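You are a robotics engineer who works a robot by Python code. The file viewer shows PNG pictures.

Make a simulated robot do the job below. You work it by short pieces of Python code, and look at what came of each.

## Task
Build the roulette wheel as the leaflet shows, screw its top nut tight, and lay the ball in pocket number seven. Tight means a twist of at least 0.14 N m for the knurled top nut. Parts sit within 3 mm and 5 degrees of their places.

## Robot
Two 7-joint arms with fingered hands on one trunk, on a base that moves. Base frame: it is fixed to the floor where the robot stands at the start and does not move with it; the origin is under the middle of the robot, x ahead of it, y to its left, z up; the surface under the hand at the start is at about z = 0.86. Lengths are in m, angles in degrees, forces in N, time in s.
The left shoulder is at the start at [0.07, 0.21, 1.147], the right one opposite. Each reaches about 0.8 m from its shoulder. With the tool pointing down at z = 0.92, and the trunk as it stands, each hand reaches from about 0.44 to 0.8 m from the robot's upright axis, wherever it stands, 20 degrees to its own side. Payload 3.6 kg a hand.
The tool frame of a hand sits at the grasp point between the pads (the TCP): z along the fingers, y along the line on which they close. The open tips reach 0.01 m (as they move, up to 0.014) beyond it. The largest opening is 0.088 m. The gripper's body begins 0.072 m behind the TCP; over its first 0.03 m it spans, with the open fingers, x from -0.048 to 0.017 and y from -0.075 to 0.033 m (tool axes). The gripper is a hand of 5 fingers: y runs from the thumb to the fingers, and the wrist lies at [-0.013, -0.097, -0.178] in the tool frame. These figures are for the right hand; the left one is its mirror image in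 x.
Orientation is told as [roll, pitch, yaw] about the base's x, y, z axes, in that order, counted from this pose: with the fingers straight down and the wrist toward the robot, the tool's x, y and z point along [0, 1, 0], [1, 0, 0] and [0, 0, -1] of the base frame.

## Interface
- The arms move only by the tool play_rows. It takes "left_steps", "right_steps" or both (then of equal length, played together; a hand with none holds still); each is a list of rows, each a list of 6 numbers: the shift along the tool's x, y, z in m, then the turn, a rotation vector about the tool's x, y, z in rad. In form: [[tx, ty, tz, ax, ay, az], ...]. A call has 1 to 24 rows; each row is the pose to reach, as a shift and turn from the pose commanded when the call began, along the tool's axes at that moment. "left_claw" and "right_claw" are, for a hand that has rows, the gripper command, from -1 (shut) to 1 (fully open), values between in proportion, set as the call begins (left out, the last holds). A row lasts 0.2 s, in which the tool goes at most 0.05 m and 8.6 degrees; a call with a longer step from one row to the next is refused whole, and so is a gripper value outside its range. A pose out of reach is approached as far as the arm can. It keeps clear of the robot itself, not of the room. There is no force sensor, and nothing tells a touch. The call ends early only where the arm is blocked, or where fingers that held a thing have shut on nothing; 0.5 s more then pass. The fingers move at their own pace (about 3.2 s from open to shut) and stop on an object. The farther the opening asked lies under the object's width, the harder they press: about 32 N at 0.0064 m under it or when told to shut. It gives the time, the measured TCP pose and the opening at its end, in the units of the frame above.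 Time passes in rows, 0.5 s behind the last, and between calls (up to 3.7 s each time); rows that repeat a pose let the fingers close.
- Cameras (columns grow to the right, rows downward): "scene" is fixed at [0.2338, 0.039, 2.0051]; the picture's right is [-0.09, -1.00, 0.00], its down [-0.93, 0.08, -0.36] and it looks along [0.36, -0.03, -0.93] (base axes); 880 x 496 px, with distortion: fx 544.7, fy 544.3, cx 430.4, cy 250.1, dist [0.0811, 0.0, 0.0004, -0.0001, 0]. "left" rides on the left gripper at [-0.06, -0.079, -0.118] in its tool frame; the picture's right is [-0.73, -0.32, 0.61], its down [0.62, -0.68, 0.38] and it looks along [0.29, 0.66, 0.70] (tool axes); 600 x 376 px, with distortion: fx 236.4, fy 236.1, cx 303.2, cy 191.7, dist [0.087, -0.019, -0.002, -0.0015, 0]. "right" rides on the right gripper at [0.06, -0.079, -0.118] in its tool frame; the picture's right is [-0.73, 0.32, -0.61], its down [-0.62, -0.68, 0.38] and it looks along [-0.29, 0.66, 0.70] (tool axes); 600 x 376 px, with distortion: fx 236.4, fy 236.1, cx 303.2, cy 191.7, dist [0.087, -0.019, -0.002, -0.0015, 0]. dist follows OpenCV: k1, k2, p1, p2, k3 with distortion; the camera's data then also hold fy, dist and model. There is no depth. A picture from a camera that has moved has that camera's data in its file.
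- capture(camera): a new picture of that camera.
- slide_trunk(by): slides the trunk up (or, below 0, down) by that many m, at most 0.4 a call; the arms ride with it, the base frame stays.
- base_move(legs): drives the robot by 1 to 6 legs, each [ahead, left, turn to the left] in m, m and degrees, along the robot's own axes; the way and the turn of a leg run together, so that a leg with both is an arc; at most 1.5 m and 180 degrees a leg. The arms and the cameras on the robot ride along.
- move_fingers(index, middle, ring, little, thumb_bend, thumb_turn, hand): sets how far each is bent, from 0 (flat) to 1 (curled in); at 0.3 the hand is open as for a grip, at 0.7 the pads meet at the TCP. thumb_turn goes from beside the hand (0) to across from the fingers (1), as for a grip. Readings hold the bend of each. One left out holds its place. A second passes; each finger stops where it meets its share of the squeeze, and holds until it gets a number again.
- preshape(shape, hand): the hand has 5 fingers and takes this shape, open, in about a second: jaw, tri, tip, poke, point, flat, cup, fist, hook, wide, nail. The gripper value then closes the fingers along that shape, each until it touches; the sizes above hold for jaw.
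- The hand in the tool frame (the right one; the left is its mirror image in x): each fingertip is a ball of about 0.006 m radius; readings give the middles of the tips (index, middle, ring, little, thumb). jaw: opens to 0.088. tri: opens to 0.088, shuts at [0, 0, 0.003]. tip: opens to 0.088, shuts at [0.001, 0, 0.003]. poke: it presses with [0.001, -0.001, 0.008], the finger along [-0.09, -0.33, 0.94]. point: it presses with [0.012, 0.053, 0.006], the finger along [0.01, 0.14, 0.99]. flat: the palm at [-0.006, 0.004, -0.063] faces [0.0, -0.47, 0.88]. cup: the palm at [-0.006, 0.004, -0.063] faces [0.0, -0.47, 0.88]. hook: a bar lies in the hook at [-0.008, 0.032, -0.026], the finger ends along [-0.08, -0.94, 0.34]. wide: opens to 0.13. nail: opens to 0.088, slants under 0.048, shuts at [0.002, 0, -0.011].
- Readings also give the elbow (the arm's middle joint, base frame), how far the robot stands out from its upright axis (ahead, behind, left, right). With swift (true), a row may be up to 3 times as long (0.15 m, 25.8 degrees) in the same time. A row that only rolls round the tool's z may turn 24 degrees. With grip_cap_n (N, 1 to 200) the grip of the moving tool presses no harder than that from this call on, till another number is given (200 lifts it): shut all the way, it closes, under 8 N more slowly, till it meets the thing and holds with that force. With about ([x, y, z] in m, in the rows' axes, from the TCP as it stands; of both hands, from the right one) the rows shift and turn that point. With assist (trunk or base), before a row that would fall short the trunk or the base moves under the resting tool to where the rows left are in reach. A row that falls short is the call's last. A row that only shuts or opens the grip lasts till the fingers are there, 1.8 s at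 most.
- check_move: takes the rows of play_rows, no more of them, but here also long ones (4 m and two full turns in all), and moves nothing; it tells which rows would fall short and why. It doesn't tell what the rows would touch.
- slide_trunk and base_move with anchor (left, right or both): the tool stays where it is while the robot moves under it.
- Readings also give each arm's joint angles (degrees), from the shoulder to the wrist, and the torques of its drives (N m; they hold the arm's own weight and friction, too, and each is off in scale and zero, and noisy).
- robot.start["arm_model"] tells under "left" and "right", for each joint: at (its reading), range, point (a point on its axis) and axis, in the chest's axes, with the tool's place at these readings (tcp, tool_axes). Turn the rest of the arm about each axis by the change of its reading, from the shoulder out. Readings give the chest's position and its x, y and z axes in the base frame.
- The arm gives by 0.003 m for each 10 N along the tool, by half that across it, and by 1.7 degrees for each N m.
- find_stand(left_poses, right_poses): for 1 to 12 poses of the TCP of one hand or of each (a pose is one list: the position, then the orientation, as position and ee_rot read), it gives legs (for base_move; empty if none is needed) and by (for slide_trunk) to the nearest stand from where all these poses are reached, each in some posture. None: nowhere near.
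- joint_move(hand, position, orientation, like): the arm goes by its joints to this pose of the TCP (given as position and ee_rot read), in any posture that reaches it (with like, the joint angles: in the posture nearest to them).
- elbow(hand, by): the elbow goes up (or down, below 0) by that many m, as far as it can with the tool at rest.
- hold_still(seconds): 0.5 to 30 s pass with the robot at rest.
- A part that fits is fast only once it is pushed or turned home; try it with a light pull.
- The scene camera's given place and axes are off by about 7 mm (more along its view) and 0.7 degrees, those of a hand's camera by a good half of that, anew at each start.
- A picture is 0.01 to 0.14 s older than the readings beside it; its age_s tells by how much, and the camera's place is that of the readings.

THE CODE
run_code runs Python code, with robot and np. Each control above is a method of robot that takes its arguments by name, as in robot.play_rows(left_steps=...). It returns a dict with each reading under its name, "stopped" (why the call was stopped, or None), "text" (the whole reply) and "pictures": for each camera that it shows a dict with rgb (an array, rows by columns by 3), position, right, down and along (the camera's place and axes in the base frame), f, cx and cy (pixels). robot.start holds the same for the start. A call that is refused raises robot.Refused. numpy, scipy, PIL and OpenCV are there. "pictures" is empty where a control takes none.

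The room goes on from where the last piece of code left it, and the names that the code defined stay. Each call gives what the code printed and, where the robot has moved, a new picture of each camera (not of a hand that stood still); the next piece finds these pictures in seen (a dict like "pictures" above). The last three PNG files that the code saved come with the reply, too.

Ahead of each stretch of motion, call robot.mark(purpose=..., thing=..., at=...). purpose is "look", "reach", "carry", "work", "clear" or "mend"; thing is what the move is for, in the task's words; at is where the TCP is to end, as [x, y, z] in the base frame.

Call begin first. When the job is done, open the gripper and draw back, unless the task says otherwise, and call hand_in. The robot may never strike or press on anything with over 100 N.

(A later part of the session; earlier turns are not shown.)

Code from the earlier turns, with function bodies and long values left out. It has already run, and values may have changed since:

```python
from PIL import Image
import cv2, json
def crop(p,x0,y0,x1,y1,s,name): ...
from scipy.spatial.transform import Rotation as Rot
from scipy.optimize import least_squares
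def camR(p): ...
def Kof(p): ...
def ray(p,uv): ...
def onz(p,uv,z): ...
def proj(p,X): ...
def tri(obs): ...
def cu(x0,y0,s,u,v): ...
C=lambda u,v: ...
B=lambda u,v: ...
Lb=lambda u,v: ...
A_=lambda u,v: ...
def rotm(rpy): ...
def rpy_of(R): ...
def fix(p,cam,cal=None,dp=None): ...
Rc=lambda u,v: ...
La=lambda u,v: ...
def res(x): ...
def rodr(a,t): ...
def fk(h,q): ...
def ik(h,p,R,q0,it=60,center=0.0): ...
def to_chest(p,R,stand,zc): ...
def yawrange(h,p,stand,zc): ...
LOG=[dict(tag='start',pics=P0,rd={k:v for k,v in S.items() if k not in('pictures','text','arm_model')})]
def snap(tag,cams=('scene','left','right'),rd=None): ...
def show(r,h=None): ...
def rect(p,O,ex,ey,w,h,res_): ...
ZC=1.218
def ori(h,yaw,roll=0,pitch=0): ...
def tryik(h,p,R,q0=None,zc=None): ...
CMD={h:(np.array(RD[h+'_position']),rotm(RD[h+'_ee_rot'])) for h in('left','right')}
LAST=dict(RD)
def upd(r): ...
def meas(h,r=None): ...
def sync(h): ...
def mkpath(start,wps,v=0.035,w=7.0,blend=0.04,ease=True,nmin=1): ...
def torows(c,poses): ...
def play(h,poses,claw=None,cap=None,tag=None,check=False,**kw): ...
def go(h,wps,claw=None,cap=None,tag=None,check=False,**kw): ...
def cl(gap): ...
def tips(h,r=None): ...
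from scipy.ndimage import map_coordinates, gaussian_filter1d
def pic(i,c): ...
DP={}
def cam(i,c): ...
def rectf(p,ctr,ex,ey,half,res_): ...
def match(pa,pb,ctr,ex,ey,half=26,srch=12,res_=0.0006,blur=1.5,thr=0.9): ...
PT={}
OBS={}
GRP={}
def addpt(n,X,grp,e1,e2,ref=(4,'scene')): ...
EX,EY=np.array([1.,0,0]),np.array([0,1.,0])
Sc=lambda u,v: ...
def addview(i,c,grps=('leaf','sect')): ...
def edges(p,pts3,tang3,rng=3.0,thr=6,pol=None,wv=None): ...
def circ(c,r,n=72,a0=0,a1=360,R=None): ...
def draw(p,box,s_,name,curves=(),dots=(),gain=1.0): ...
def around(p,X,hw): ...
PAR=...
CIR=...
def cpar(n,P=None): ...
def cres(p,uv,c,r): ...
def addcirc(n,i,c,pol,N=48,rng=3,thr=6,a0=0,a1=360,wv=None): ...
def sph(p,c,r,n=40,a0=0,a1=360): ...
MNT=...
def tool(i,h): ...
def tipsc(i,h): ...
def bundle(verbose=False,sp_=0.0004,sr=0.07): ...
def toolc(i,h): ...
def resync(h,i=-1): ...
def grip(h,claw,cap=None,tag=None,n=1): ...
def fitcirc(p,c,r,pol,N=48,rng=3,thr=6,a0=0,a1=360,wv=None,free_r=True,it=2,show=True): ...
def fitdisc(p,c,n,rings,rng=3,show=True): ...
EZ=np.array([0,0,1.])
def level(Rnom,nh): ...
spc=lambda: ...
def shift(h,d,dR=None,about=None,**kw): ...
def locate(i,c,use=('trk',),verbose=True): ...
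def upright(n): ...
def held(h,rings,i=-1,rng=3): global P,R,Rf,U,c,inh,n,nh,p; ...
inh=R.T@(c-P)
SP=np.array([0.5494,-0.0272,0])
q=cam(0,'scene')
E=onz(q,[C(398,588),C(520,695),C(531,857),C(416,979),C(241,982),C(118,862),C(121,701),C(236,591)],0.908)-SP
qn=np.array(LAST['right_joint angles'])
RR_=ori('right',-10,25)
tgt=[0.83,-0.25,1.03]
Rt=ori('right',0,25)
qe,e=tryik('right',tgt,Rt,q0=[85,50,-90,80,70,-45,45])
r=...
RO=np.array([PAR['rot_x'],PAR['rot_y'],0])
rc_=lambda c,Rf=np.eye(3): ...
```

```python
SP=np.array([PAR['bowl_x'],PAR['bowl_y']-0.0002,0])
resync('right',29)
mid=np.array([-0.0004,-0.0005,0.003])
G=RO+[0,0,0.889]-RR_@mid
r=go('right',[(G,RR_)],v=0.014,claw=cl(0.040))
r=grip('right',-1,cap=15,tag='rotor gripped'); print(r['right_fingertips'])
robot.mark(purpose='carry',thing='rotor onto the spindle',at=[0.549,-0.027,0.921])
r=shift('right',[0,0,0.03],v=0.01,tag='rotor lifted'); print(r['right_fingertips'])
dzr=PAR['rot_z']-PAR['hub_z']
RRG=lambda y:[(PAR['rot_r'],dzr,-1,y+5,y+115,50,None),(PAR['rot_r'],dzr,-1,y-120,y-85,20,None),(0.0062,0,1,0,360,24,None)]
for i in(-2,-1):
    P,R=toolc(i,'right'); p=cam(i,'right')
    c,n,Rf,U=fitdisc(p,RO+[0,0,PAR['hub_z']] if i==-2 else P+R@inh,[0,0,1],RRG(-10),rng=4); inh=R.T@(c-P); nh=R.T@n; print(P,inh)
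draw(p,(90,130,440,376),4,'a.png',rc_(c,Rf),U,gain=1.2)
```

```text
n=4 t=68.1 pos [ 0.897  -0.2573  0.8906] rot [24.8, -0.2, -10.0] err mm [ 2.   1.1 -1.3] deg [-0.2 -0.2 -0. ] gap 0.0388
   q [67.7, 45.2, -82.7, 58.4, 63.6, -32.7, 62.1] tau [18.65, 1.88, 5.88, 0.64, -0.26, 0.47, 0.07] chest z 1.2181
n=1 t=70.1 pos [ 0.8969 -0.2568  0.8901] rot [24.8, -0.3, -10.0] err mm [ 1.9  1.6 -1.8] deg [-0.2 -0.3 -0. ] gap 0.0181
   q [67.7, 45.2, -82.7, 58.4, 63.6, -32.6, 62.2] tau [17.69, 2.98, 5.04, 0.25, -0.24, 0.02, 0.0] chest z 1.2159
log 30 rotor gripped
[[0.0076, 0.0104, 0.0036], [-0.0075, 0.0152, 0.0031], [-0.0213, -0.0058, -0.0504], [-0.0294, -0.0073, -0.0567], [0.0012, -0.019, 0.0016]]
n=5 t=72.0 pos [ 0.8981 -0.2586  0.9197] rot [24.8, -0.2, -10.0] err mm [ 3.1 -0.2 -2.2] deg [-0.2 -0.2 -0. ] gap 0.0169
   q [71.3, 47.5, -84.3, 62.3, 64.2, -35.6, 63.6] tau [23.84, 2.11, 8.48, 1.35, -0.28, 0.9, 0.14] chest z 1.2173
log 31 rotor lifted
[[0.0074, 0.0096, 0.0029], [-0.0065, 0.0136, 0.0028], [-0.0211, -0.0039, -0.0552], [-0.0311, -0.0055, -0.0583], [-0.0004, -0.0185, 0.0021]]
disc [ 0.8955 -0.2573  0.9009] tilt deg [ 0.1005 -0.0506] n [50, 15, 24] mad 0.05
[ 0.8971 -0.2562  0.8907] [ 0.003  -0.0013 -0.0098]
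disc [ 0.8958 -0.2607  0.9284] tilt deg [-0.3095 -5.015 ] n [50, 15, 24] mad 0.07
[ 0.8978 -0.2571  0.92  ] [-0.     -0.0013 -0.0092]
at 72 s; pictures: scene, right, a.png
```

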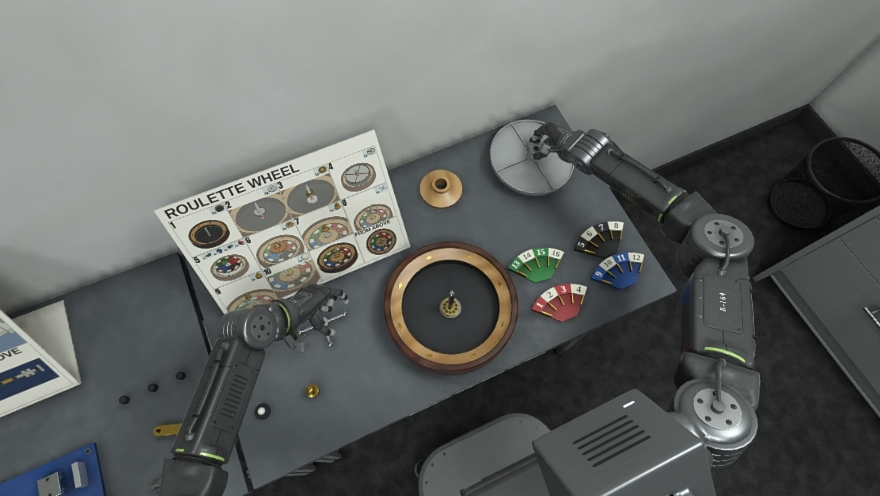

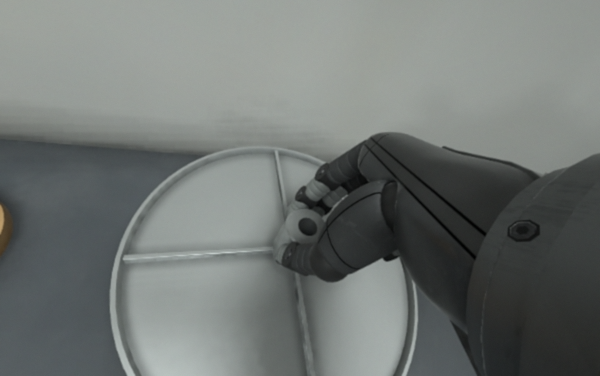

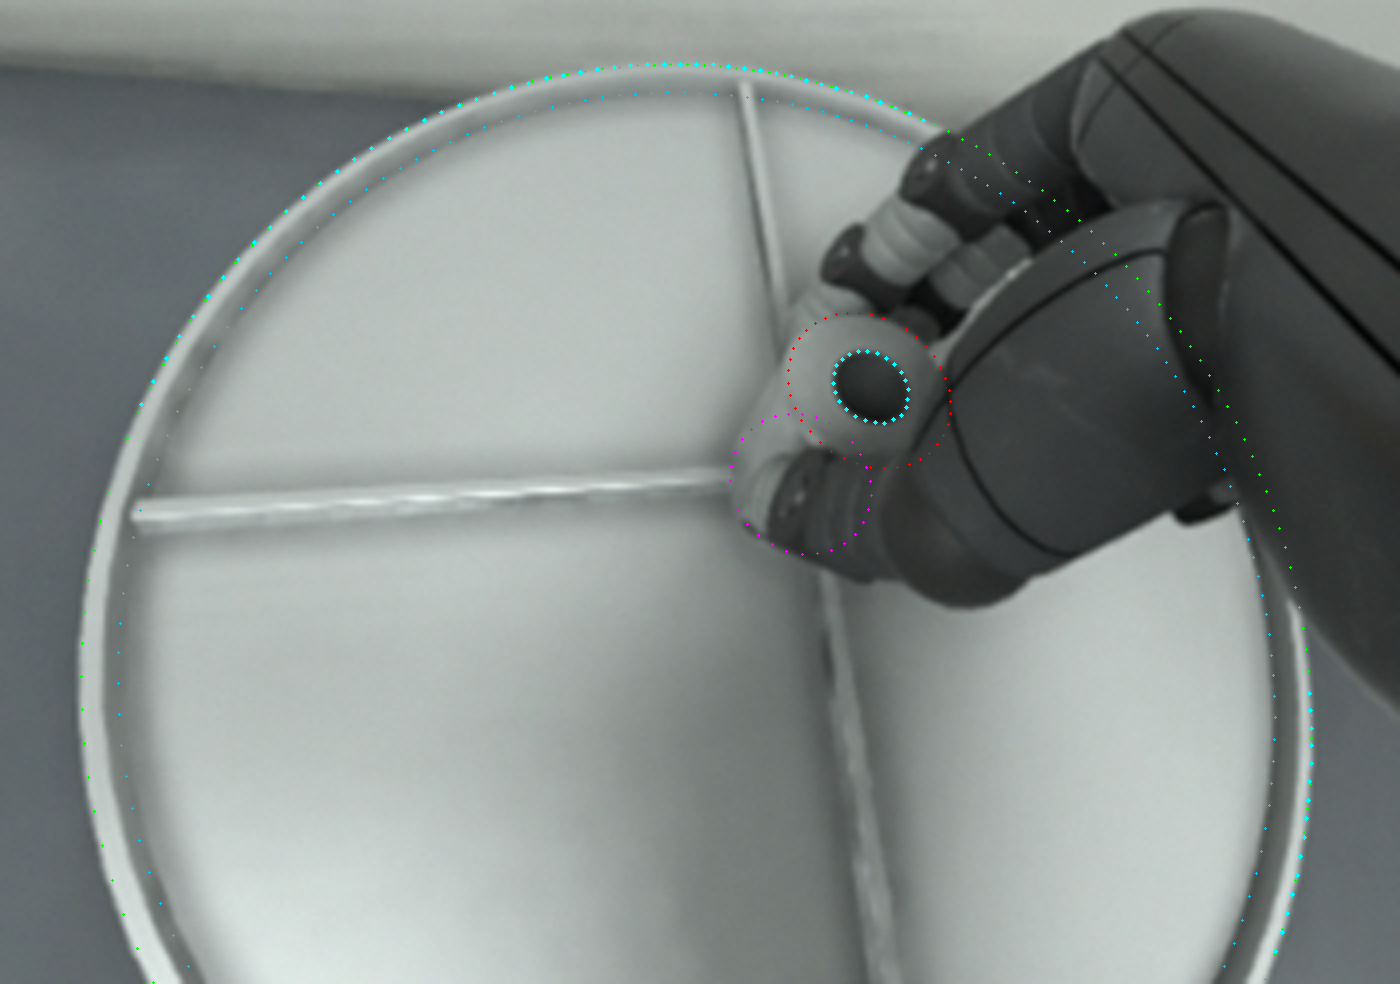

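```python
def onplane(p,uv,c,n):
    d=ray(p,np.array(uv,float).reshape(-1,2)); o=p['position']; return o+d*(((c-o)@n)/(d@n))[:,None]
c0=c-0.0315*n
E=onplane(p,[cu(90,130,4,745,86),cu(90,130,4,135,508)],c0,n)-c0; ribh=[R.T@e for e in E]
RS=level(ori('right',75.5,20),nh)
ang=lambda v:np.degrees(np.arctan2(v[1],v[0]))
a=np.mean([ang(RS@e)%90 for e in ribh]); print([ang(RS@e)%90 for e in ribh],np.linalg.norm(E,axis=1))
RS=Rot.from_euler('z',18.0-a,degrees=True).as_matrix()@RS; print(rpy_of(RS))
resync('right')
G=SP+[0,0,0.992+0.041+0.014]-RS@inh
Rm=level(ori('right',5,20),nh)
wps=[(CMD['right'][0]+[-0.07,0.02,0.13],Rm),(G+[0.03,-0.03,0.018],level(ori('right',70,20),nh)),(G,RS)]
ck=go('right',wps,v=0.03,blend=0.08,check=True)
r=go('right',wps,v=0.028,w=6,blend=0.08,tag='rotor over spindle'); print(r['right_fingertips'])
LOG[-1]['pics']['left']=robot.capture(camera='left')['pictures']['left']
P,R=toolc(-1,'right'); p=cam(-1,'right')
c,n,Rf,U=fitdisc(p,P+R@inh,R@nh,RRG(75),rng=6); inh=R.T@(c-P); nh=R.T@n; print(P,inh,'bottom offset',(c-0.041*n-SP)*1000)
draw(p,(90,130,440,376),3.5,'a.png',rc_(c,Rf),U,gain=1.2)
locate(-1,'left'); q=cam(-1,'left'); draw(q,(300,0,600,200),4,'b.png',rc_(c,Rf)+spc(),gain=1.2)
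q=cam(-1,'scene'); draw(q,(380,215,530,380),6,'c.png',rc_(c,Rf),gain=1.2)
```

```text
[np.float64(17.000892774466976), np.float64(16.91137293155859)] [0.0958 0.0972]
[19.7331 -0.6614 76.5454]
CHECK every row is in reach
right fingertips at the last pose, as now bent (base frame): [[0.539, -0.015, 1.04], [0.553, -0.014, 1.036], [0.581, -0.04, 1.085], [0.591, -0.043, 1.085], [0.54, -0.044, 1.039]]
n=20 t=77.2 pos [ 0.5458 -0.0233  1.041 ] rot [19.9, -0.9, 76.5] err mm [0.1 1.7 2.6] deg [ 0.3  0.1 -0. ] gap 0.017
   q [81.0, 41.5, -81.4, 111.4, 94.6, -53.6, 15.3] tau [18.6, 0.44, 9.8, 0.77, 0.68, 0.89, 0.09] chest z 1.2165
log 32 rotor over spindle
[[0.0085, 0.0103, 0.0035], [-0.0065, 0.0136, 0.0028], [-0.0205, -0.003, -0.0547], [-0.0311, -0.0055, -0.0583], [0.0012, -0.0173, 0.0021]]
disc [ 0.5479 -0.0262  1.0515] tilt deg [ 1.5497 -0.0994] n [48, 15, 24] mad 0.07
[ 0.5455 -0.0243  1.0428] [ 0.0003 -0.0012 -0.0091] bottom offset [  -1.6261    0.9407 1010.5171]
locate [92] [-0.62  0.63 -0.43] [-0.024  0.016 -0.043] res 0.06
at 77 s; pictures: scene, right, a.png, b.png, c.png
```

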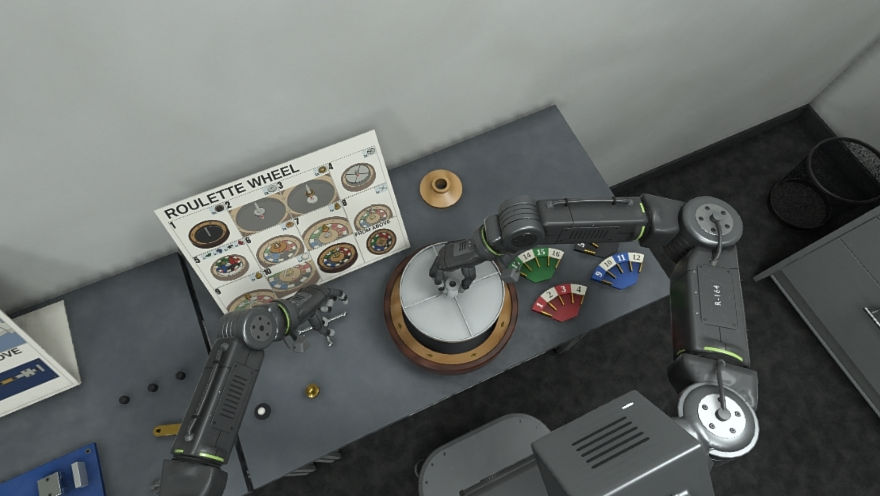

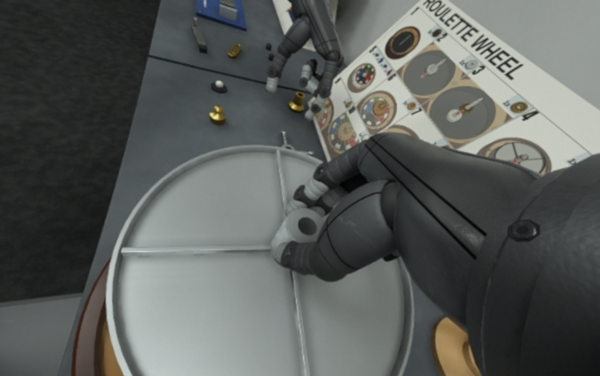

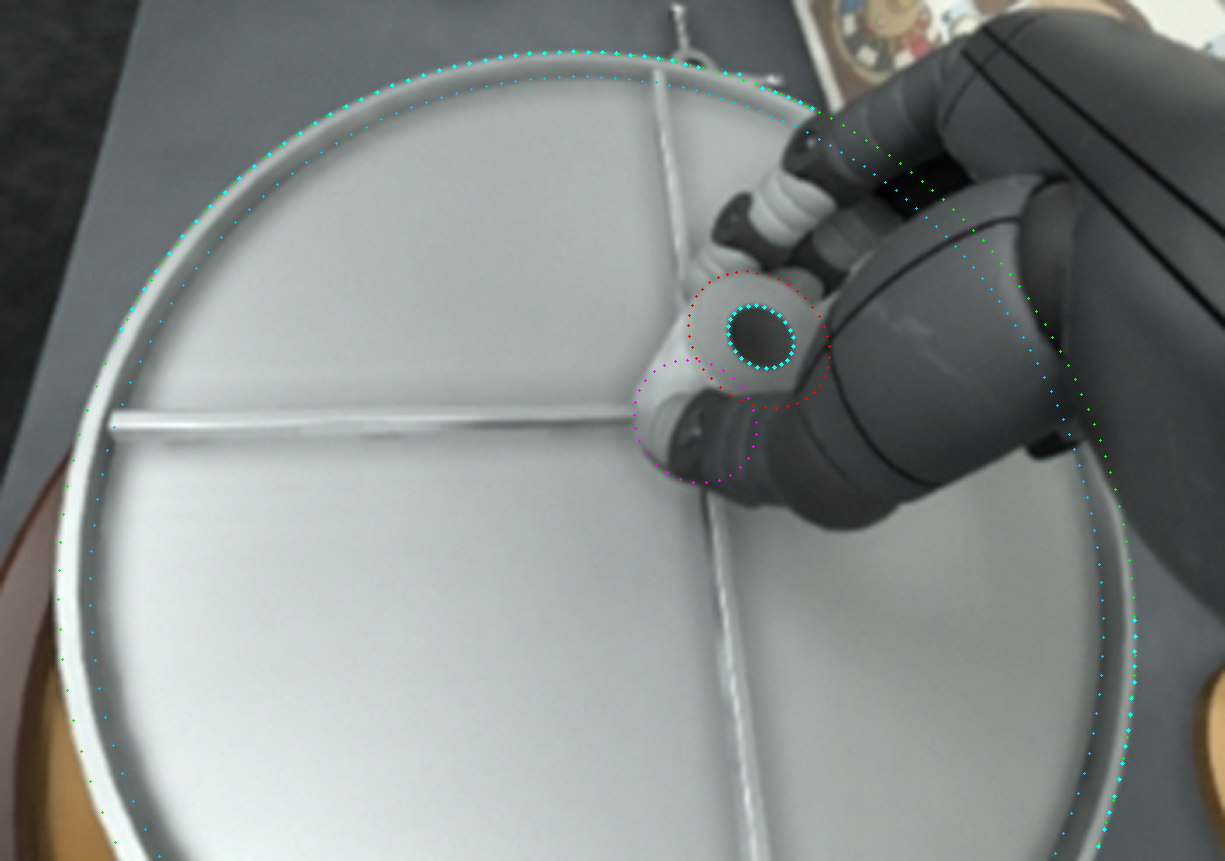

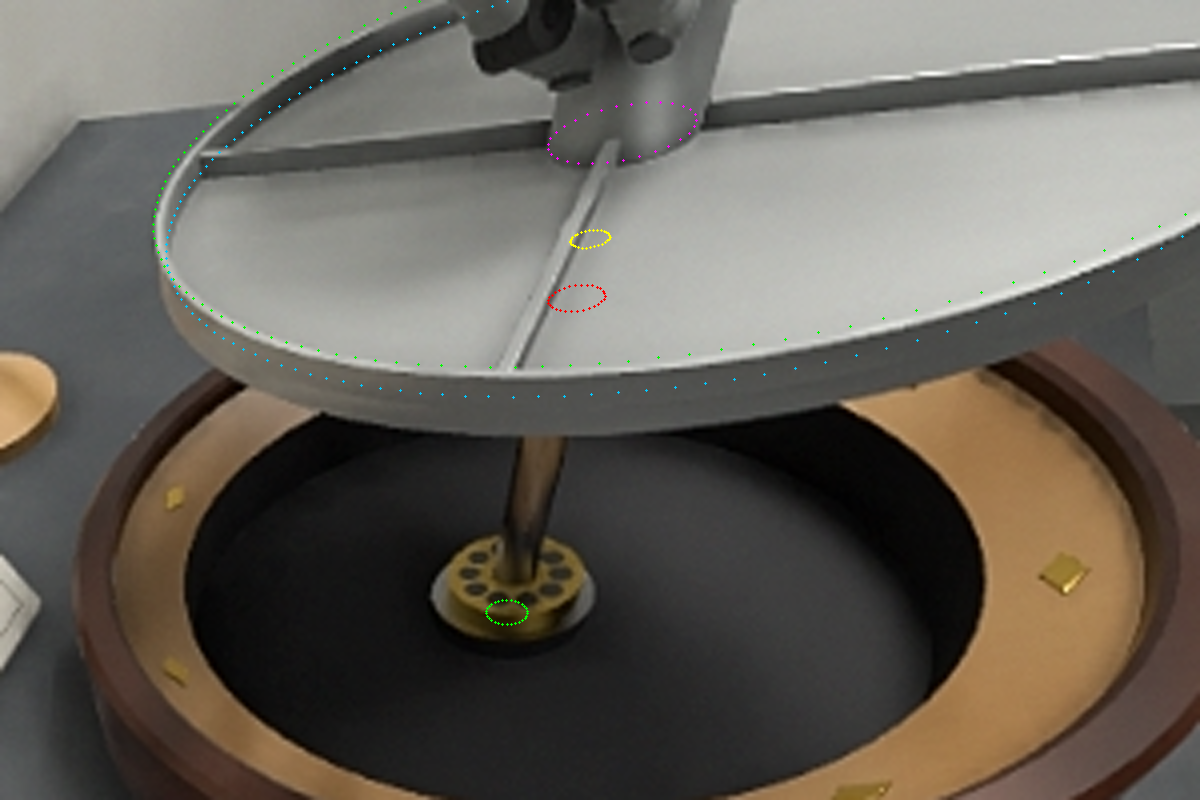

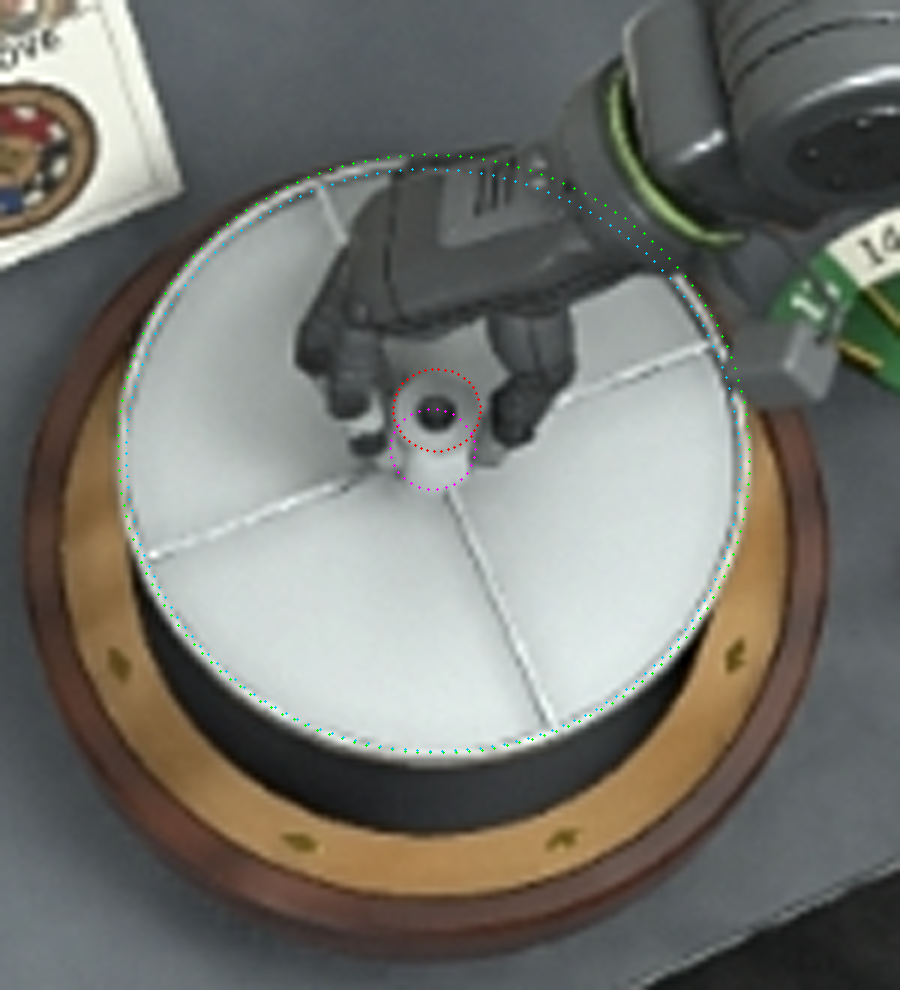

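```python
addview(32,'right',('leaf',)); bundle()
SP=np.array([PAR['bowl_x'],PAR['bowl_y']-0.0002,0]); dzr=PAR['rot_z']-PAR['hub_z']
def frame(n):
    n=n/np.linalg.norm(n); e1=EX-n*(n@EX); e1/=np.linalg.norm(e1); return np.c_[e1,np.cross(n,e1),n]
def locate(i,c,verbose=True,trk=True,leaf=True):
    i%=len(LOG); DP.pop((i,c),None); p0=cam(i,c)
    ctr,r=cpar('trk'); uv=edges(p0,*circ(ctr,r,180),rng=3,thr=15,pol=1,wv=(1,0,-1))[0] if trk else np.zeros((0,2))
    XS=[];US=[]
    for n_ in (PT if leaf else []):
        g,e1,e2,ref=GRP[n_]
        if g!='leaf' or len(OBS[n_])<2: continue
        pa=cam(*ref); d=ray(pa,OBS[n_][ref]); nn=np.cross(e1,e2); X=pa['position']+d*((PT[n_]-pa['position'])@nn)/(d@nn)
        u=match(pa,p0,X,e1,e2)
        if u is not None: XS.append(PT[n_]);US.append(u)
    XS=np.array(XS);US=np.array(US)
    def f(x):
        p=fix(p0,'x',{'x':x}); e=[np.zeros(1)]
        if len(uv)>3: e.append(cres(p,uv,ctr,r)/0.3)
        if len(XS): e.append((proj(p,XS)-US).ravel()/0.15)
        e=np.concatenate(e)
        return np.r_[np.sign(e)*np.sqrt(2*np.log1p(e*e/2)),x[:3]/0.0005,x[3:]/np.radians(0.06)]
    so=least_squares(f,np.zeros(6),x_scale=1e-3); DP[(i,c)]=so.x
    if verbose: print('locate',c,len(uv),len(XS),np.round(so.x[:3]*1000,2),np.round(np.degrees(so.x[3:]),3),'res %.2f'%(np.median(np.abs(so.fun))*0.3))
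def rs(p,uv,c,Rf,r):
    d=ray(p,uv); o=p['position']; X=o+d*(((c-o)@Rf[:,2])/(d@Rf[:,2]))[:,None]; e=X-c; e/=np.linalg.norm(e,axis=1)[:,None]; Y=c+r*e
    u0=proj(p,Y); t=proj(p,Y+1e-4*np.cross(Rf[:,2],e))-u0; t/=np.linalg.norm(t,axis=1)[:,None]
    return ((uv-u0)*np.c_[-t[:,1],t[:,0]]).sum(1)
def fitdiscs(views,c,n,rng=3):
    c=np.array(c,float); n=np.array(n,float); items=[(p,g) for p,rings in views for g in rings]
    for k in range(3):
        Rf=frame(n); U=[edges(p,*circ(c+Rf[:,2]*dz,r,N,a0,a1,Rf),rng=rng if k==0 else 1.5,thr=4,pol=pol,wv=wv)[0] for p,(r,dz,pol,a0,a1,N,wv) in items]
        def f(x,sep=False):
            Rf=frame(np.r_[x[3:],1]); e=[rs(p,uv,x[:3]+Rf[:,2]*g[1],Rf,g[0]) for uv,(p,g) in zip(U,items) if len(uv)>1]
            return e if sep else np.concatenate(e+[(x[:3]-c)/0.02])
        so=least_squares(f,np.r_[c,n[:2]/n[2]],loss='cauchy',f_scale=0.4,x_scale=[1e-3]*3+[1e-2]*2)
        c=so.x[:3]; n=np.r_[so.x[3:],1]; n/=np.linalg.norm(n)
    print('disc',c,'tilt',np.degrees(n[:2]),['%d:%.2f/%.2f'%(len(e),np.median(e),np.median(np.abs(e))) for e in f(so.x,True)])
    return c,n,frame(n),U
def rotorfit(i,c,n,y=75):
    locate(i,'right'); locate(i,'left'); rr=PAR['rot_r']
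    return fitdiscs([(cam(i,'right'),RRG(y)),(cam(i,'left'),[(rr,dzr,-1,50,135,40,None),(rr,dzr,-1,-30,10,10,None)]),(cam(i,'scene'),[(rr,dzr,-1,25,265,80,None),(0.0062,0,1,0,360,12,None)])],c,n)
c,n,Rf,U=rotorfit(32,c,n); P,R=toolc(32,'right'); inh=R.T@(c-P); nh=R.T@n; print(P,inh,'bottom offset',(c-0.041*n-SP)*1000)
q=cam(-1,'left'); draw(q,(300,0,600,200),4,'b.png',rc_(c,Rf),gain=1.2)
```

```text
view 32 right 66
scene [-2.82 -6.25 -8.17] [0.699 0.006 0.291] +- [0.87 0.94 0.74] [0.046 0.044 0.037]
left [3.43 0.82 4.53] [-0.233 -0.155 -0.334] +- [0.33 0.35 0.41] [0.035 0.042 0.04 ]
right [ 0.64  4.9  -2.79] [ 0.001 -0.154 -0.278] +- [0.38 0.37 0.45] [0.052 0.05  0.045]
{'bowl_x': '0.5488+-0.3', 'bowl_y': '-0.0272+-0.3', 'trk_z': '0.9009+-0.5', 'trk_r': '0.1035+-0.1', 'cone_x': '0.8457+-0.4', 'cone_y': '-0.0371+-0.4', 'coneh_z': '0.8894+-0.5', 'coneh_r': '0.0143+-0.1', 'wash_x': '0.3163+-0.4', 'wash_y': '0.2684+-0.3', 'wash_z': '0.8669+-0.5', 'wash_r': '0.0232+-0.1', 'washh_r': '0.0063+-0.1', 'bear_x': '0.4018+-0.3', 'bear_y': '0.1342+-0.3', 'bear_z': '0.8673+-0.5', 'bear_r': '0.0192+-0.2', 'bearh_r': '0.0062+-0.2', 'rot_x': '0.8951+-0.6', 'rot_y': '-0.2574+-0.4', 'rot_z': '0.8711+-0.8', 'rot_r': '0.1001+-0.4', 'leaf_a': '-0.0077+-0.8', 'leaf_b': '-0.0022+-0.7', 'leaf_c': '-0.0009+-0.4', 'sect_z': '0.8713+-0.5', 'hub_z': '0.9012+-0.8', 'hubh_r': '0.0060+-0.2'}
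(28, 'right') [ 0.32  0.16 -0.08] [-0.03  0.05  0.04]
(29, 'right') [-0.08 -0.95 -0.08] [ 0.08 -0.03  0.02]
(32, 'right') [-0.25  0.07  0.83] [-0.   -0.01 -0.03]
locate right 0 66 [-0.27  0.04  0.8 ] [-0.007 -0.009 -0.031] res 0.08
locate left 92 25 [-0.93  0.53 -0.16] [-0.022  0.051  0.012] res 0.07
disc [ 0.5475 -0.0254  1.0503] tilt [ 1.1758 -0.2023] ['48:0.03/0.07', '14:-0.03/0.11', '24:-0.05/0.59', '40:-0.00/0.09', '2:-0.40/0.40', '80:0.42/0.45', '12:-0.14/0.28']
[ 0.5454 -0.0239  1.0421] [ 0.0005 -0.0009 -0.0085] bottom offset [  -2.1237    2.0513 1009.303 ]
at 77 s; pictures: b.png
```

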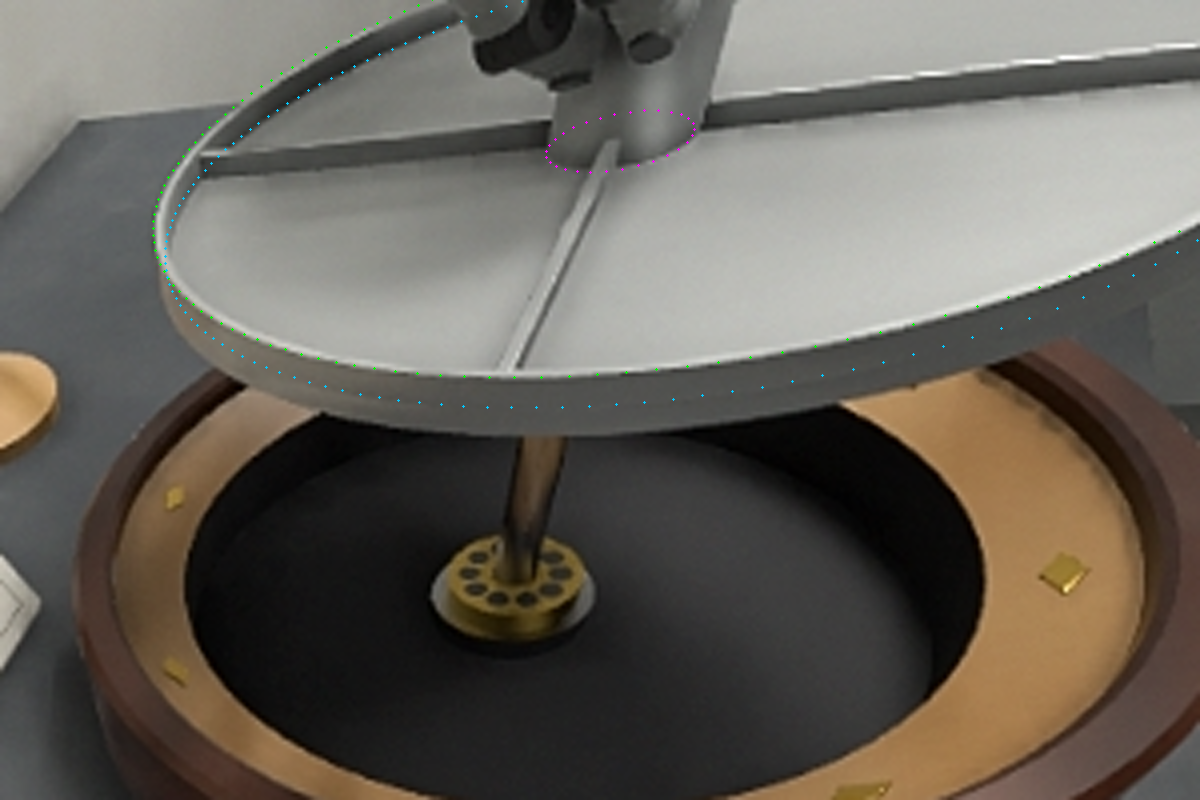

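```python
def rotorfit(i,c,n,y=75,rr=0.1008,loc=True):
    if loc: locate(i,'right'); locate(i,'left')
    return fitdiscs([(cam(i,'right'),[(rr,dzr,-1,y+5,y+115,50,None),(rr,dzr,-1,y-120,y-85,20,None),(0.0062,0,1,0,360,24,None)]),(cam(i,'left'),[(rr,dzr,-1,50,135,40,None)]),(cam(i,'scene'),[(rr,dzr,-1,25,265,80,None),(0.0062,0,1,0,360,12,None)])],c,n)
for rr in(0.1005,0.1008,0.1011): rotorfit(32,c,n,rr=rr,loc=False)
c,n,Rf,U=rotorfit(32,c,n,loc=False); inh=R.T@(c-P); nh=R.T@n
bot=c-0.041*n; print('bottom offset',(bot-SP)*1000)
def snapL(): LOG[-1]['pics']['left']=robot.capture(camera='left')['pictures']['left']
r=shift('right',SP+[0,0,0.9945]-bot,dR=upright(n),about=R.T@(bot-P),v=0.008,tag='rotor near tip'); snapL()
def rotorheld():
    global P,R,c,n,Rf,U,inh,nh,bot
    P,R=toolc(-1,'right'); c,n,Rf,U=rotorfit(-1,P+R@inh,R@nh); P,R=toolc(-1,'right'); inh=R.T@(c-P); nh=R.T@n; bot=c-0.041*n
    print('TCP',P,'track',np.round((P-CMD['right'][0])*1000,1),'inh',inh,'bottom offset',(bot-SP)*1000)
rotorheld()
```

```text
disc [ 0.5474 -0.0261  1.0496] tilt [ 1.0881 -0.6554] ['48:0.03/0.11', '14:0.03/0.06', '10:0.12/0.86', '40:0.02/0.15', '80:0.24/0.27', '12:-0.08/0.19']
disc [ 0.5475 -0.0266  1.0491] tilt [ 1.1307 -0.9427] ['48:0.02/0.12', '14:0.04/0.09', '6:-0.04/0.80', '40:-0.01/0.18', '80:0.11/0.19', '12:0.01/0.16']
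disc [ 0.5476 -0.0269  1.0487] tilt [ 1.183  -1.2269] ['49:0.03/0.12', '14:0.01/0.11', '5:-0.06/0.85', '40:-0.09/0.20', '80:-0.03/0.17', '12:0.02/0.31']
disc [ 0.5475 -0.0266  1.0491] tilt [ 1.1307 -0.9427] ['48:0.02/0.12', '14:0.04/0.09', '6:-0.04/0.80', '40:-0.01/0.18', '80:0.11/0.19', '12:0.01/0.16']
bottom offset [  -2.1118    1.4524 1008.1321]
n=4 t=78.4 pos [ 0.5471 -0.0257  1.0288] rot [18.7, -0.1, 76.7] err mm [-0.1  0.2  4.1] deg [0.2 0.3 0.1] gap 0.017
   q [80.2, 41.4, -82.5, 111.3, 92.4, -53.4, 15.3] tau [19.13, 0.41, 9.33, 1.58, 0.47, 0.95, 0.13] chest z 1.2165
log 33 rotor near tip
locate right 0 70 [-0.07  0.21  0.77] [ 0.026  0.037 -0.021] res 0.10
locate left 86 25 [-0.83  0.46 -0.16] [-0.027  0.04   0.018] res 0.07
disc [ 0.5494 -0.0288  1.0351] tilt [ 0.1716 -0.0541] ['50:0.00/0.12', '14:-0.00/0.07', '6:-0.09/0.76', '40:-0.02/0.13', '80:0.15/0.19', '12:-0.14/0.28']
TCP [ 0.5475 -0.0262  1.028 ] track [ 0.3 -0.3  3.3] inh [-0.0001 -0.0021 -0.0075] bottom offset [  0.4971  -1.4335 994.0861]
at 78 s; pictures: scene, right
```

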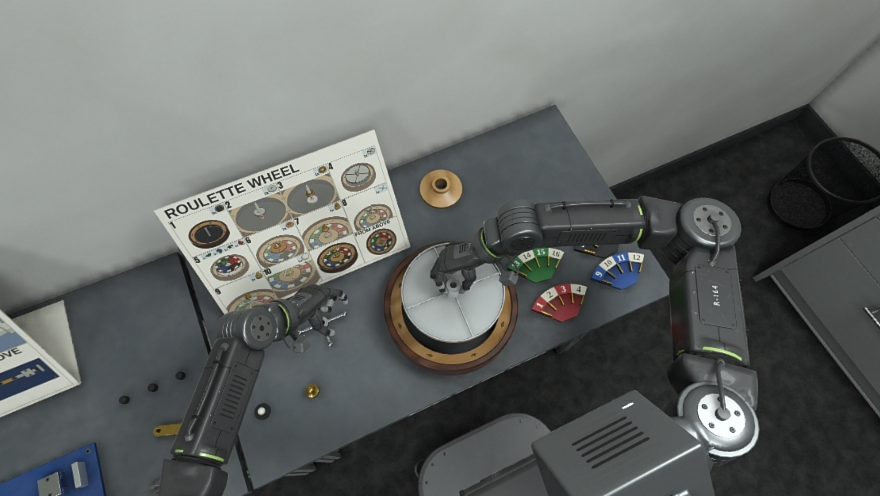

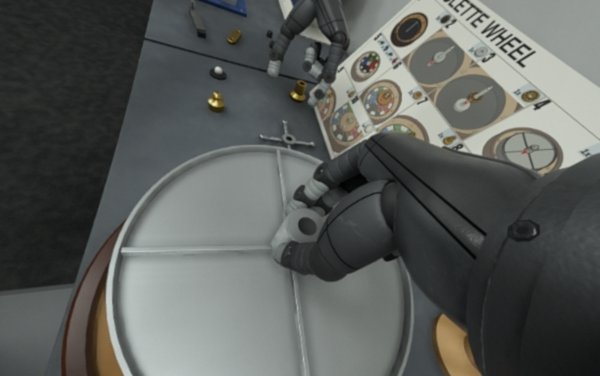

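```python
p0,R1=CMD['right']; d=np.array([-0.0004,0.0010,0])
r=go('right',[(p0+d+[0,0,-0.002],R1),(p0+d+[0,0,-0.022],R1)],v=0.004,tag='rotor shoulder'); snapL()
print(r['right_fingertips'])
rotorheld()
p=cam(-1,'right'); c1,n1,_,_=fitdisc(p,c,n,RRG(75)); print(R.T@(c1-P),(c1-0.041*n1-SP)*1000)
```

```text
n=8 t=80.4 pos [ 0.5464 -0.0272  1.0048] rot [18.7, -0.2, 76.7] err mm [-0.4 -2.3  2.1] deg [0.3 0.2 0.1] gap 0.0166
   q [77.7, 41.3, -83.6, 111.1, 90.0, -51.4, 14.8] tau [18.25, 0.01, 9.08, 1.47, 0.52, 0.76, 0.1] chest z 1.2165
log 34 rotor shoulder
[[0.0085, 0.0103, 0.0035], [-0.0069, 0.0153, 0.0026], [-0.0205, -0.003, -0.0547], [-0.0311, -0.0055, -0.0583], [0.0004, -0.0174, 0.0029]]
locate right 0 70 [-0.31  0.25  0.42] [-0.005 -0.044  0.016] res 0.08
locate left 78 25 [-0.86  0.48 -0.09] [-0.027  0.026  0.021] res 0.07
disc [ 0.5484 -0.0274  1.0124] tilt [-0.9572  0.2571] ['50:-0.01/0.12', '14:-0.02/0.10', '6:-0.10/0.92', '40:-0.03/0.13', '80:0.18/0.20', '12:0.07/0.36']
TCP [ 0.5462 -0.0257  1.0053] track [-0.6 -0.8  2.6] inh [-0.0002 -0.0012 -0.0075] bottom offset [  0.2681  -0.2789 971.3654]
disc [ 0.5489 -0.0261  1.0136] tilt deg [-0.4858  1.2185] n [50, 15, 24] mad 0.09
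[-0.      0.0003 -0.0087] [  0.5146   0.4104 972.6048]
at 80 s; pictures: scene, right
```

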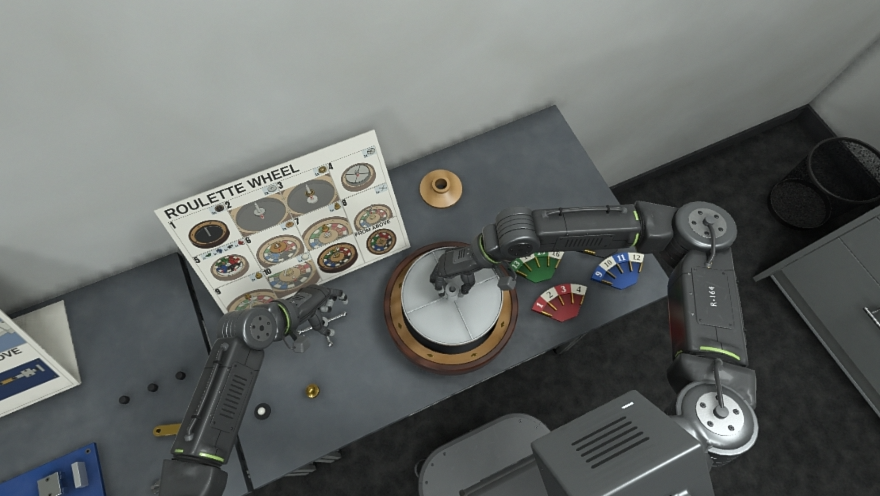

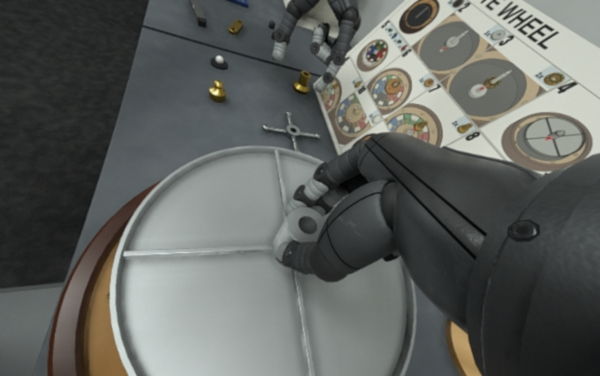

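```python
def polar(p,c,n,rr,aa):
    Rf=frame(np.array(n,float)); X=c+rr[:,None,None]*(np.cos(np.radians(aa))[None,:,None]*Rf[:,0]+np.sin(np.radians(aa))[None,:,None]*Rf[:,1])
    uv=proj(p,X.reshape(-1,3)).reshape(len(rr),len(aa),2).astype(np.float32)
    return cv2.remap(p['rgb'].astype(np.float32),uv[...,0],uv[...,1],cv2.INTER_CUBIC)
def ribang(p,c,n,a0=18,w=8,ks=(0,1,2,3)):
    out=[]
    for k in ks:
        aa=a0+90*k+np.arange(-w,w,0.1); v=polar(p,c,n,np.arange(0.06,0.093,0.001),aa).mean((0,2))
        v=gaussian_filter1d(v,6)-gaussian_filter1d(v,20); j=v.argmax(); out.append((round(aa[j]-90*k,1),round(float(v[j]),1)))
    return out
print(ribang(cam(-1,'scene'),c-0.0315*n,n),ribang(cam(-1,'right'),c1-0.0315*n1,n1))
p0,R1=CMD['right']; gp=np.array([0,-0.002,0.003])
R2=R1@Rot.from_euler('y',5.0,degrees=True).as_matrix()
d=np.array([0.0003,-0.0002,0])
r=go('right',[(p0+d+[0,0,-0.022],R1),(p0+d+[0,0,-0.058]+R1@gp-R2@gp,R2)],v=0.008,tag='rotor mid'); snapL()
print(r['right_fingertips']); P,R=toolc(-1,'right'); nh=R.T@EZ; inh=R.T@(SP+[0,0,c[2]-0.058]-P)
rotorheld()
print(ribang(cam(-1,'scene'),c-0.0315*n,n),ribang(cam(-1,'right'),c-0.0315*n,n))
draw(cam(-1,'right'),(240,120,420,300),5,'a.png',spc(),gain=1.4)
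```

```text
[(np.float64(25.9), 3.6), (np.float64(17.6), 10.2), (np.float64(18.2), 8.1), (np.float64(18.1), 11.1)] [(np.float64(25.9), 2.2), (np.float64(18.0), 12.3), (np.float64(18.1), 14.3), (np.float64(16.7), 4.5)]
n=9 t=82.5 pos [ 0.5467 -0.0266  0.9477] rot [23.4, -0.2, 76.9] err mm [-0.6 -1.5  3.1] deg [ 0.2 -0.1  0.3] gap 0.017
   q [70.5, 40.4, -85.6, 105.2, 92.6, -46.2, 6.8] tau [17.37, 0.32, 8.27, 3.18, 0.94, 0.42, 0.16] chest z 1.2177
log 35 rotor mid
[[0.0072, 0.0114, 0.0029], [-0.0076, 0.0148, 0.0027], [-0.0205, -0.003, -0.0547], [-0.0311, -0.0055, -0.0583], [0.0018, -0.0176, 0.0023]]
locate right 4 50 [ 0.47  0.29 -0.19] [0.082 0.062 0.001] res 0.11
locate left 64 24 [-0.77  0.59 -0.11] [-0.018  0.022  0.031] res 0.10
disc [ 0.549  -0.0278  0.9542] tilt [-0.1709 -0.402 ] ['47:-0.01/0.18', '14:0.02/0.09', '6:0.13/0.67', '40:-0.01/0.11', '80:0.08/0.19', '11:-0.05/0.35']
TCP [ 0.547  -0.0257  0.947 ] track [-0.3 -0.6  2.5] inh [ 0.0005 -0.0015 -0.0075] bottom offset [  0.3826  -0.1586 913.1719]
[(np.float64(15.8), 7.6), (np.float64(16.3), 6.8), (np.float64(16.7), 7.8), (np.float64(16.2), 10.3)] [(np.float64(25.9), 1.7), (np.float64(15.8), 14.8), (np.float64(15.3), 16.3), (np.float64(16.2), 6.5)]
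at 83 s; pictures: scene, right, a.png
```

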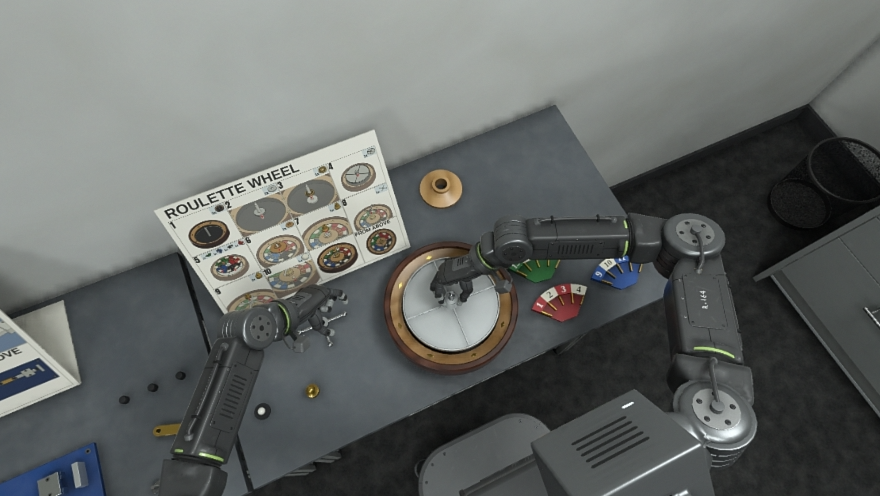

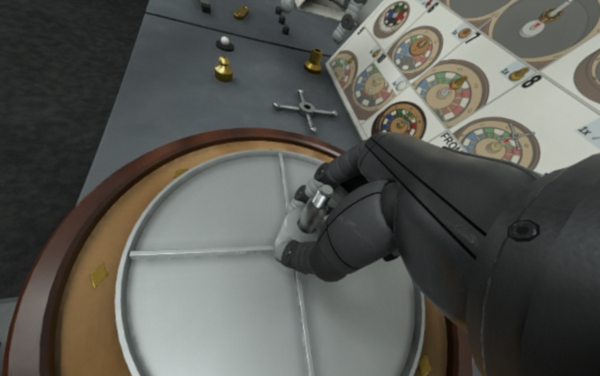

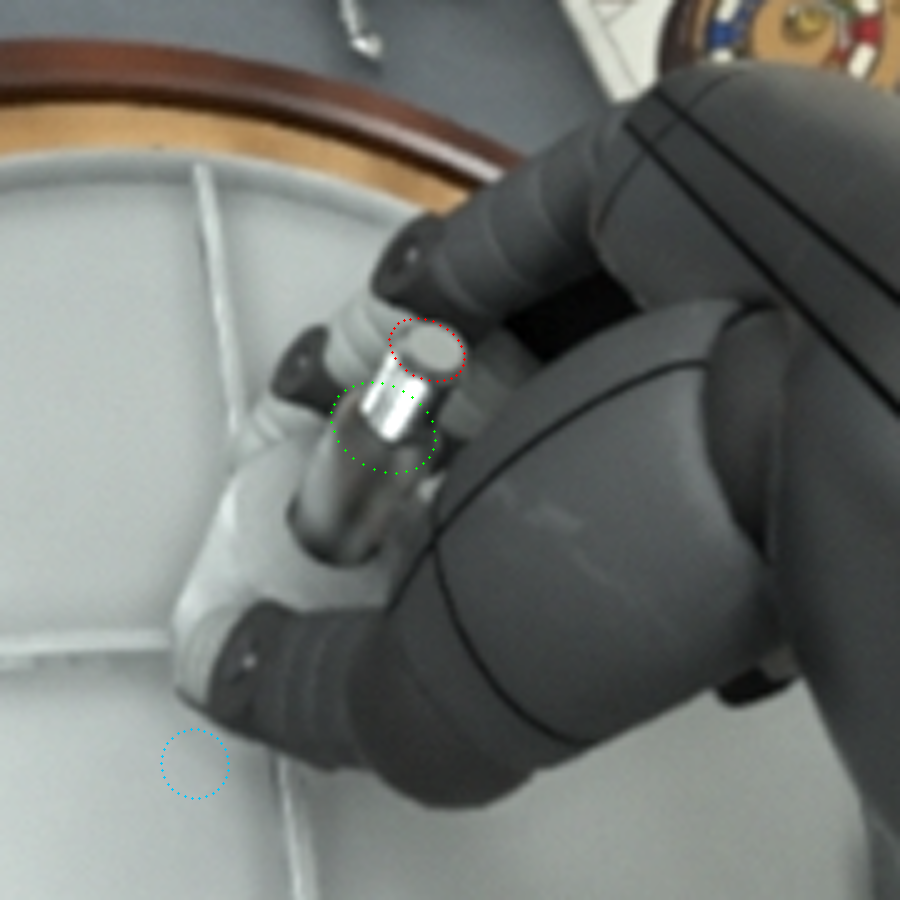

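```python
r=shift('right',[0,0,-0.0255],dR=Rot.from_euler('z',2,degrees=True).as_matrix(),about=inh,v=0.006,tag='rotor seated'); snapL()
print(r['right_fingertips']); nh=toolc(-1,'right')[1].T@EZ
def locate2(i,c): locate(i,c,trk=False)
def rotorfit(i,c,n,y=75,rr=0.1005,loc=True):
    if loc: locate2(i,'right'); locate2(i,'left')
    return fitdiscs([(cam(i,'right'),[(rr,dzr,-1,y+5,y+115,50,(0,0,1)),(rr,dzr,-1,y-120,y-85,20,(0,0,1))]),(cam(i,'left'),[(rr,dzr,-1,-180,0,60,(0,0,1))]),(cam(i,'scene'),[(rr,dzr,-1,25,265,80,(0,0,1))])],c,n)
rotorheld()
print(ribang(cam(-1,'scene'),c-0.0315*n,n),ribang(cam(-1,'right'),c-0.0315*n,n))
```

```text
n=6 t=84.1 pos [ 0.5455 -0.0252  0.9211] rot [23.4, -0.2, 78.7] err mm [-1.7  0.   2. ] deg [ 0.2 -0.1  0.1] gap 0.0172
   q [67.5, 39.3, -85.9, 102.1, 93.6, -45.4, 1.1] tau [16.4, 0.4, 7.5, 2.75, 0.98, 0.06, 0.1] chest z 1.2177
log 36 rotor seated
[[0.0072, 0.0114, 0.0029], [-0.0071, 0.0157, 0.0033], [-0.0205, -0.003, -0.0547], [-0.0311, -0.0055, -0.0583], [0.0002, -0.0163, 0.0021]]
locate right 0 47 [0.06 0.44 0.19] [0.007 0.039 0.097] res 0.10
locate left 0 25 [-0.79  0.51 -0.14] [-0.023  0.021  0.019] res 0.09
disc [ 0.5488 -0.0278  0.9302] tilt [-0.0229 -0.1589] ['50:0.01/0.10', '13:-0.14/0.14', '49:0.09/0.11', '80:-0.04/0.08']
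TCP [ 0.5461 -0.0263  0.9218] track [-1.1 -1.1  2.7] inh [ 0.0007 -0.0008 -0.0089] bottom offset [ -0.0011  -0.3119 889.2018]
[(np.float64(25.9), 3.0), (np.float64(19.5), 5.2), (np.float64(20.3), 7.9), (np.float64(19.9), 11.4)] [(np.float64(25.9), 1.9), (np.float64(19.8), 12.0), (np.float64(19.6), 16.7), (np.float64(19.1), 4.9)]
at 84 s; pictures: scene, right
```

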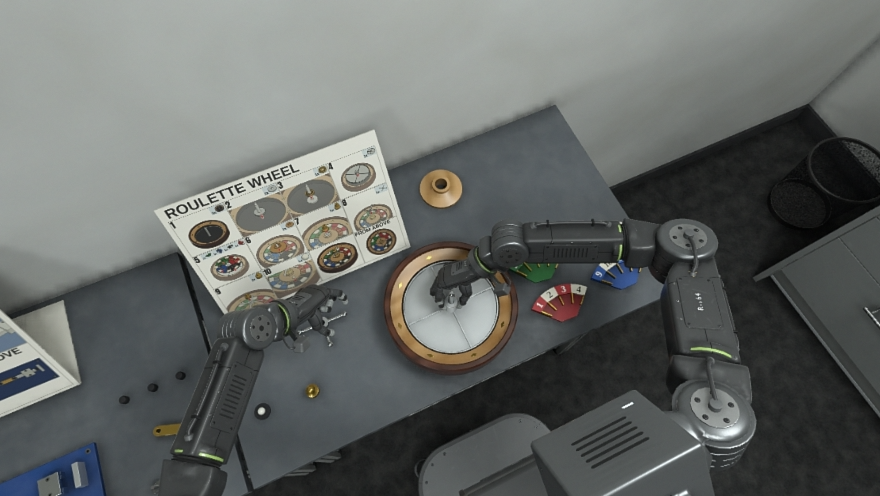

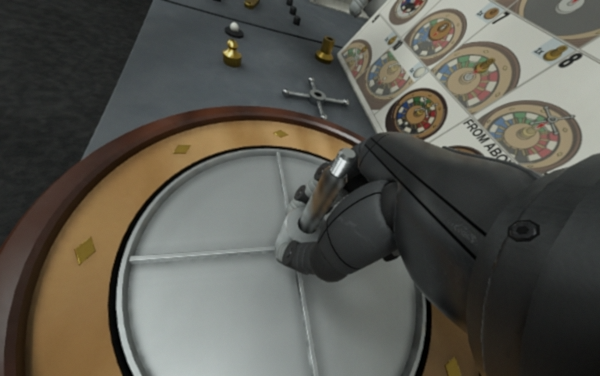

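```python
robot.mark(purpose='clear',thing='rotor',at=[0.59,-0.035,0.98])
r=grip('right',cl(0.044),tag='rotor released'); snapL()
rotorheld(); print(ribang(cam(-1,'scene'),c-0.0315*n,n),ribang(cam(-1,'right'),c-0.0315*n,n))
HUBZ=c[2]; RC=c.copy()
def top(p,ctr,z,hw,res_,ang_=0):
    e2=-np.array([np.cos(np.radians(ang_)),np.sin(np.radians(ang_)),0]); e1=np.cross(EZ,e2)
    return rect(p,np.r_[ctr[:2],z]-hw*e1-hw*e2,e1,e2,2*hw,2*hw,res_)
ims=[top(cam(*v),np.array([0.545,-0.265]),0.8713,0.08,0.00025,18) for v in[(13,'left'),(0,'right'),(4,'scene'),(23,'left')]]
Image.fromarray(np.vstack([np.hstack(ims[:2]),np.hstack(ims[2:])])).save('a.png')
```

```text
n=1 t=85.8 pos [ 0.5453 -0.0267  0.9209] rot [23.4, -0.1, 78.7] err mm [-1.9 -1.5  1.8] deg [ 0.1 -0.   0.1] gap 0.0436
   q [67.5, 39.1, -85.9, 102.0, 93.6, -45.5, 1.2] tau [16.73, 0.86, 7.03, 2.08, 0.37, 0.36, 0.06] chest z 1.2186
log 37 rotor released
locate right 0 46 [-0.08  0.78 -0.51] [0.046 0.066 0.087] res 0.10
locate left 0 24 [-0.75  0.57 -0.13] [-0.022  0.023  0.02 ] res 0.08
disc [ 0.5488 -0.0278  0.9304] tilt [-0.021  -0.2441] ['48:0.01/0.12', '13:-0.03/0.14', '50:0.11/0.13', '80:-0.04/0.08']
TCP [ 0.5455 -0.0265  0.9213] track [-1.7 -1.3  2.2] inh [ 0.0004 -0.0006 -0.0097] bottom offset [  0.0473  -0.2758 889.3705]
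[(np.float64(19.3), 3.3), (np.float64(19.7), 7.3), (np.float64(20.2), 7.8), (np.float64(19.9), 12.1)] [(np.float64(10.0), 4.0), (np.float64(19.7), 12.4), (np.float64(19.5), 16.1), (np.float64(19.5), 5.4)]
at 86 s; pictures: scene, right, a.png
```

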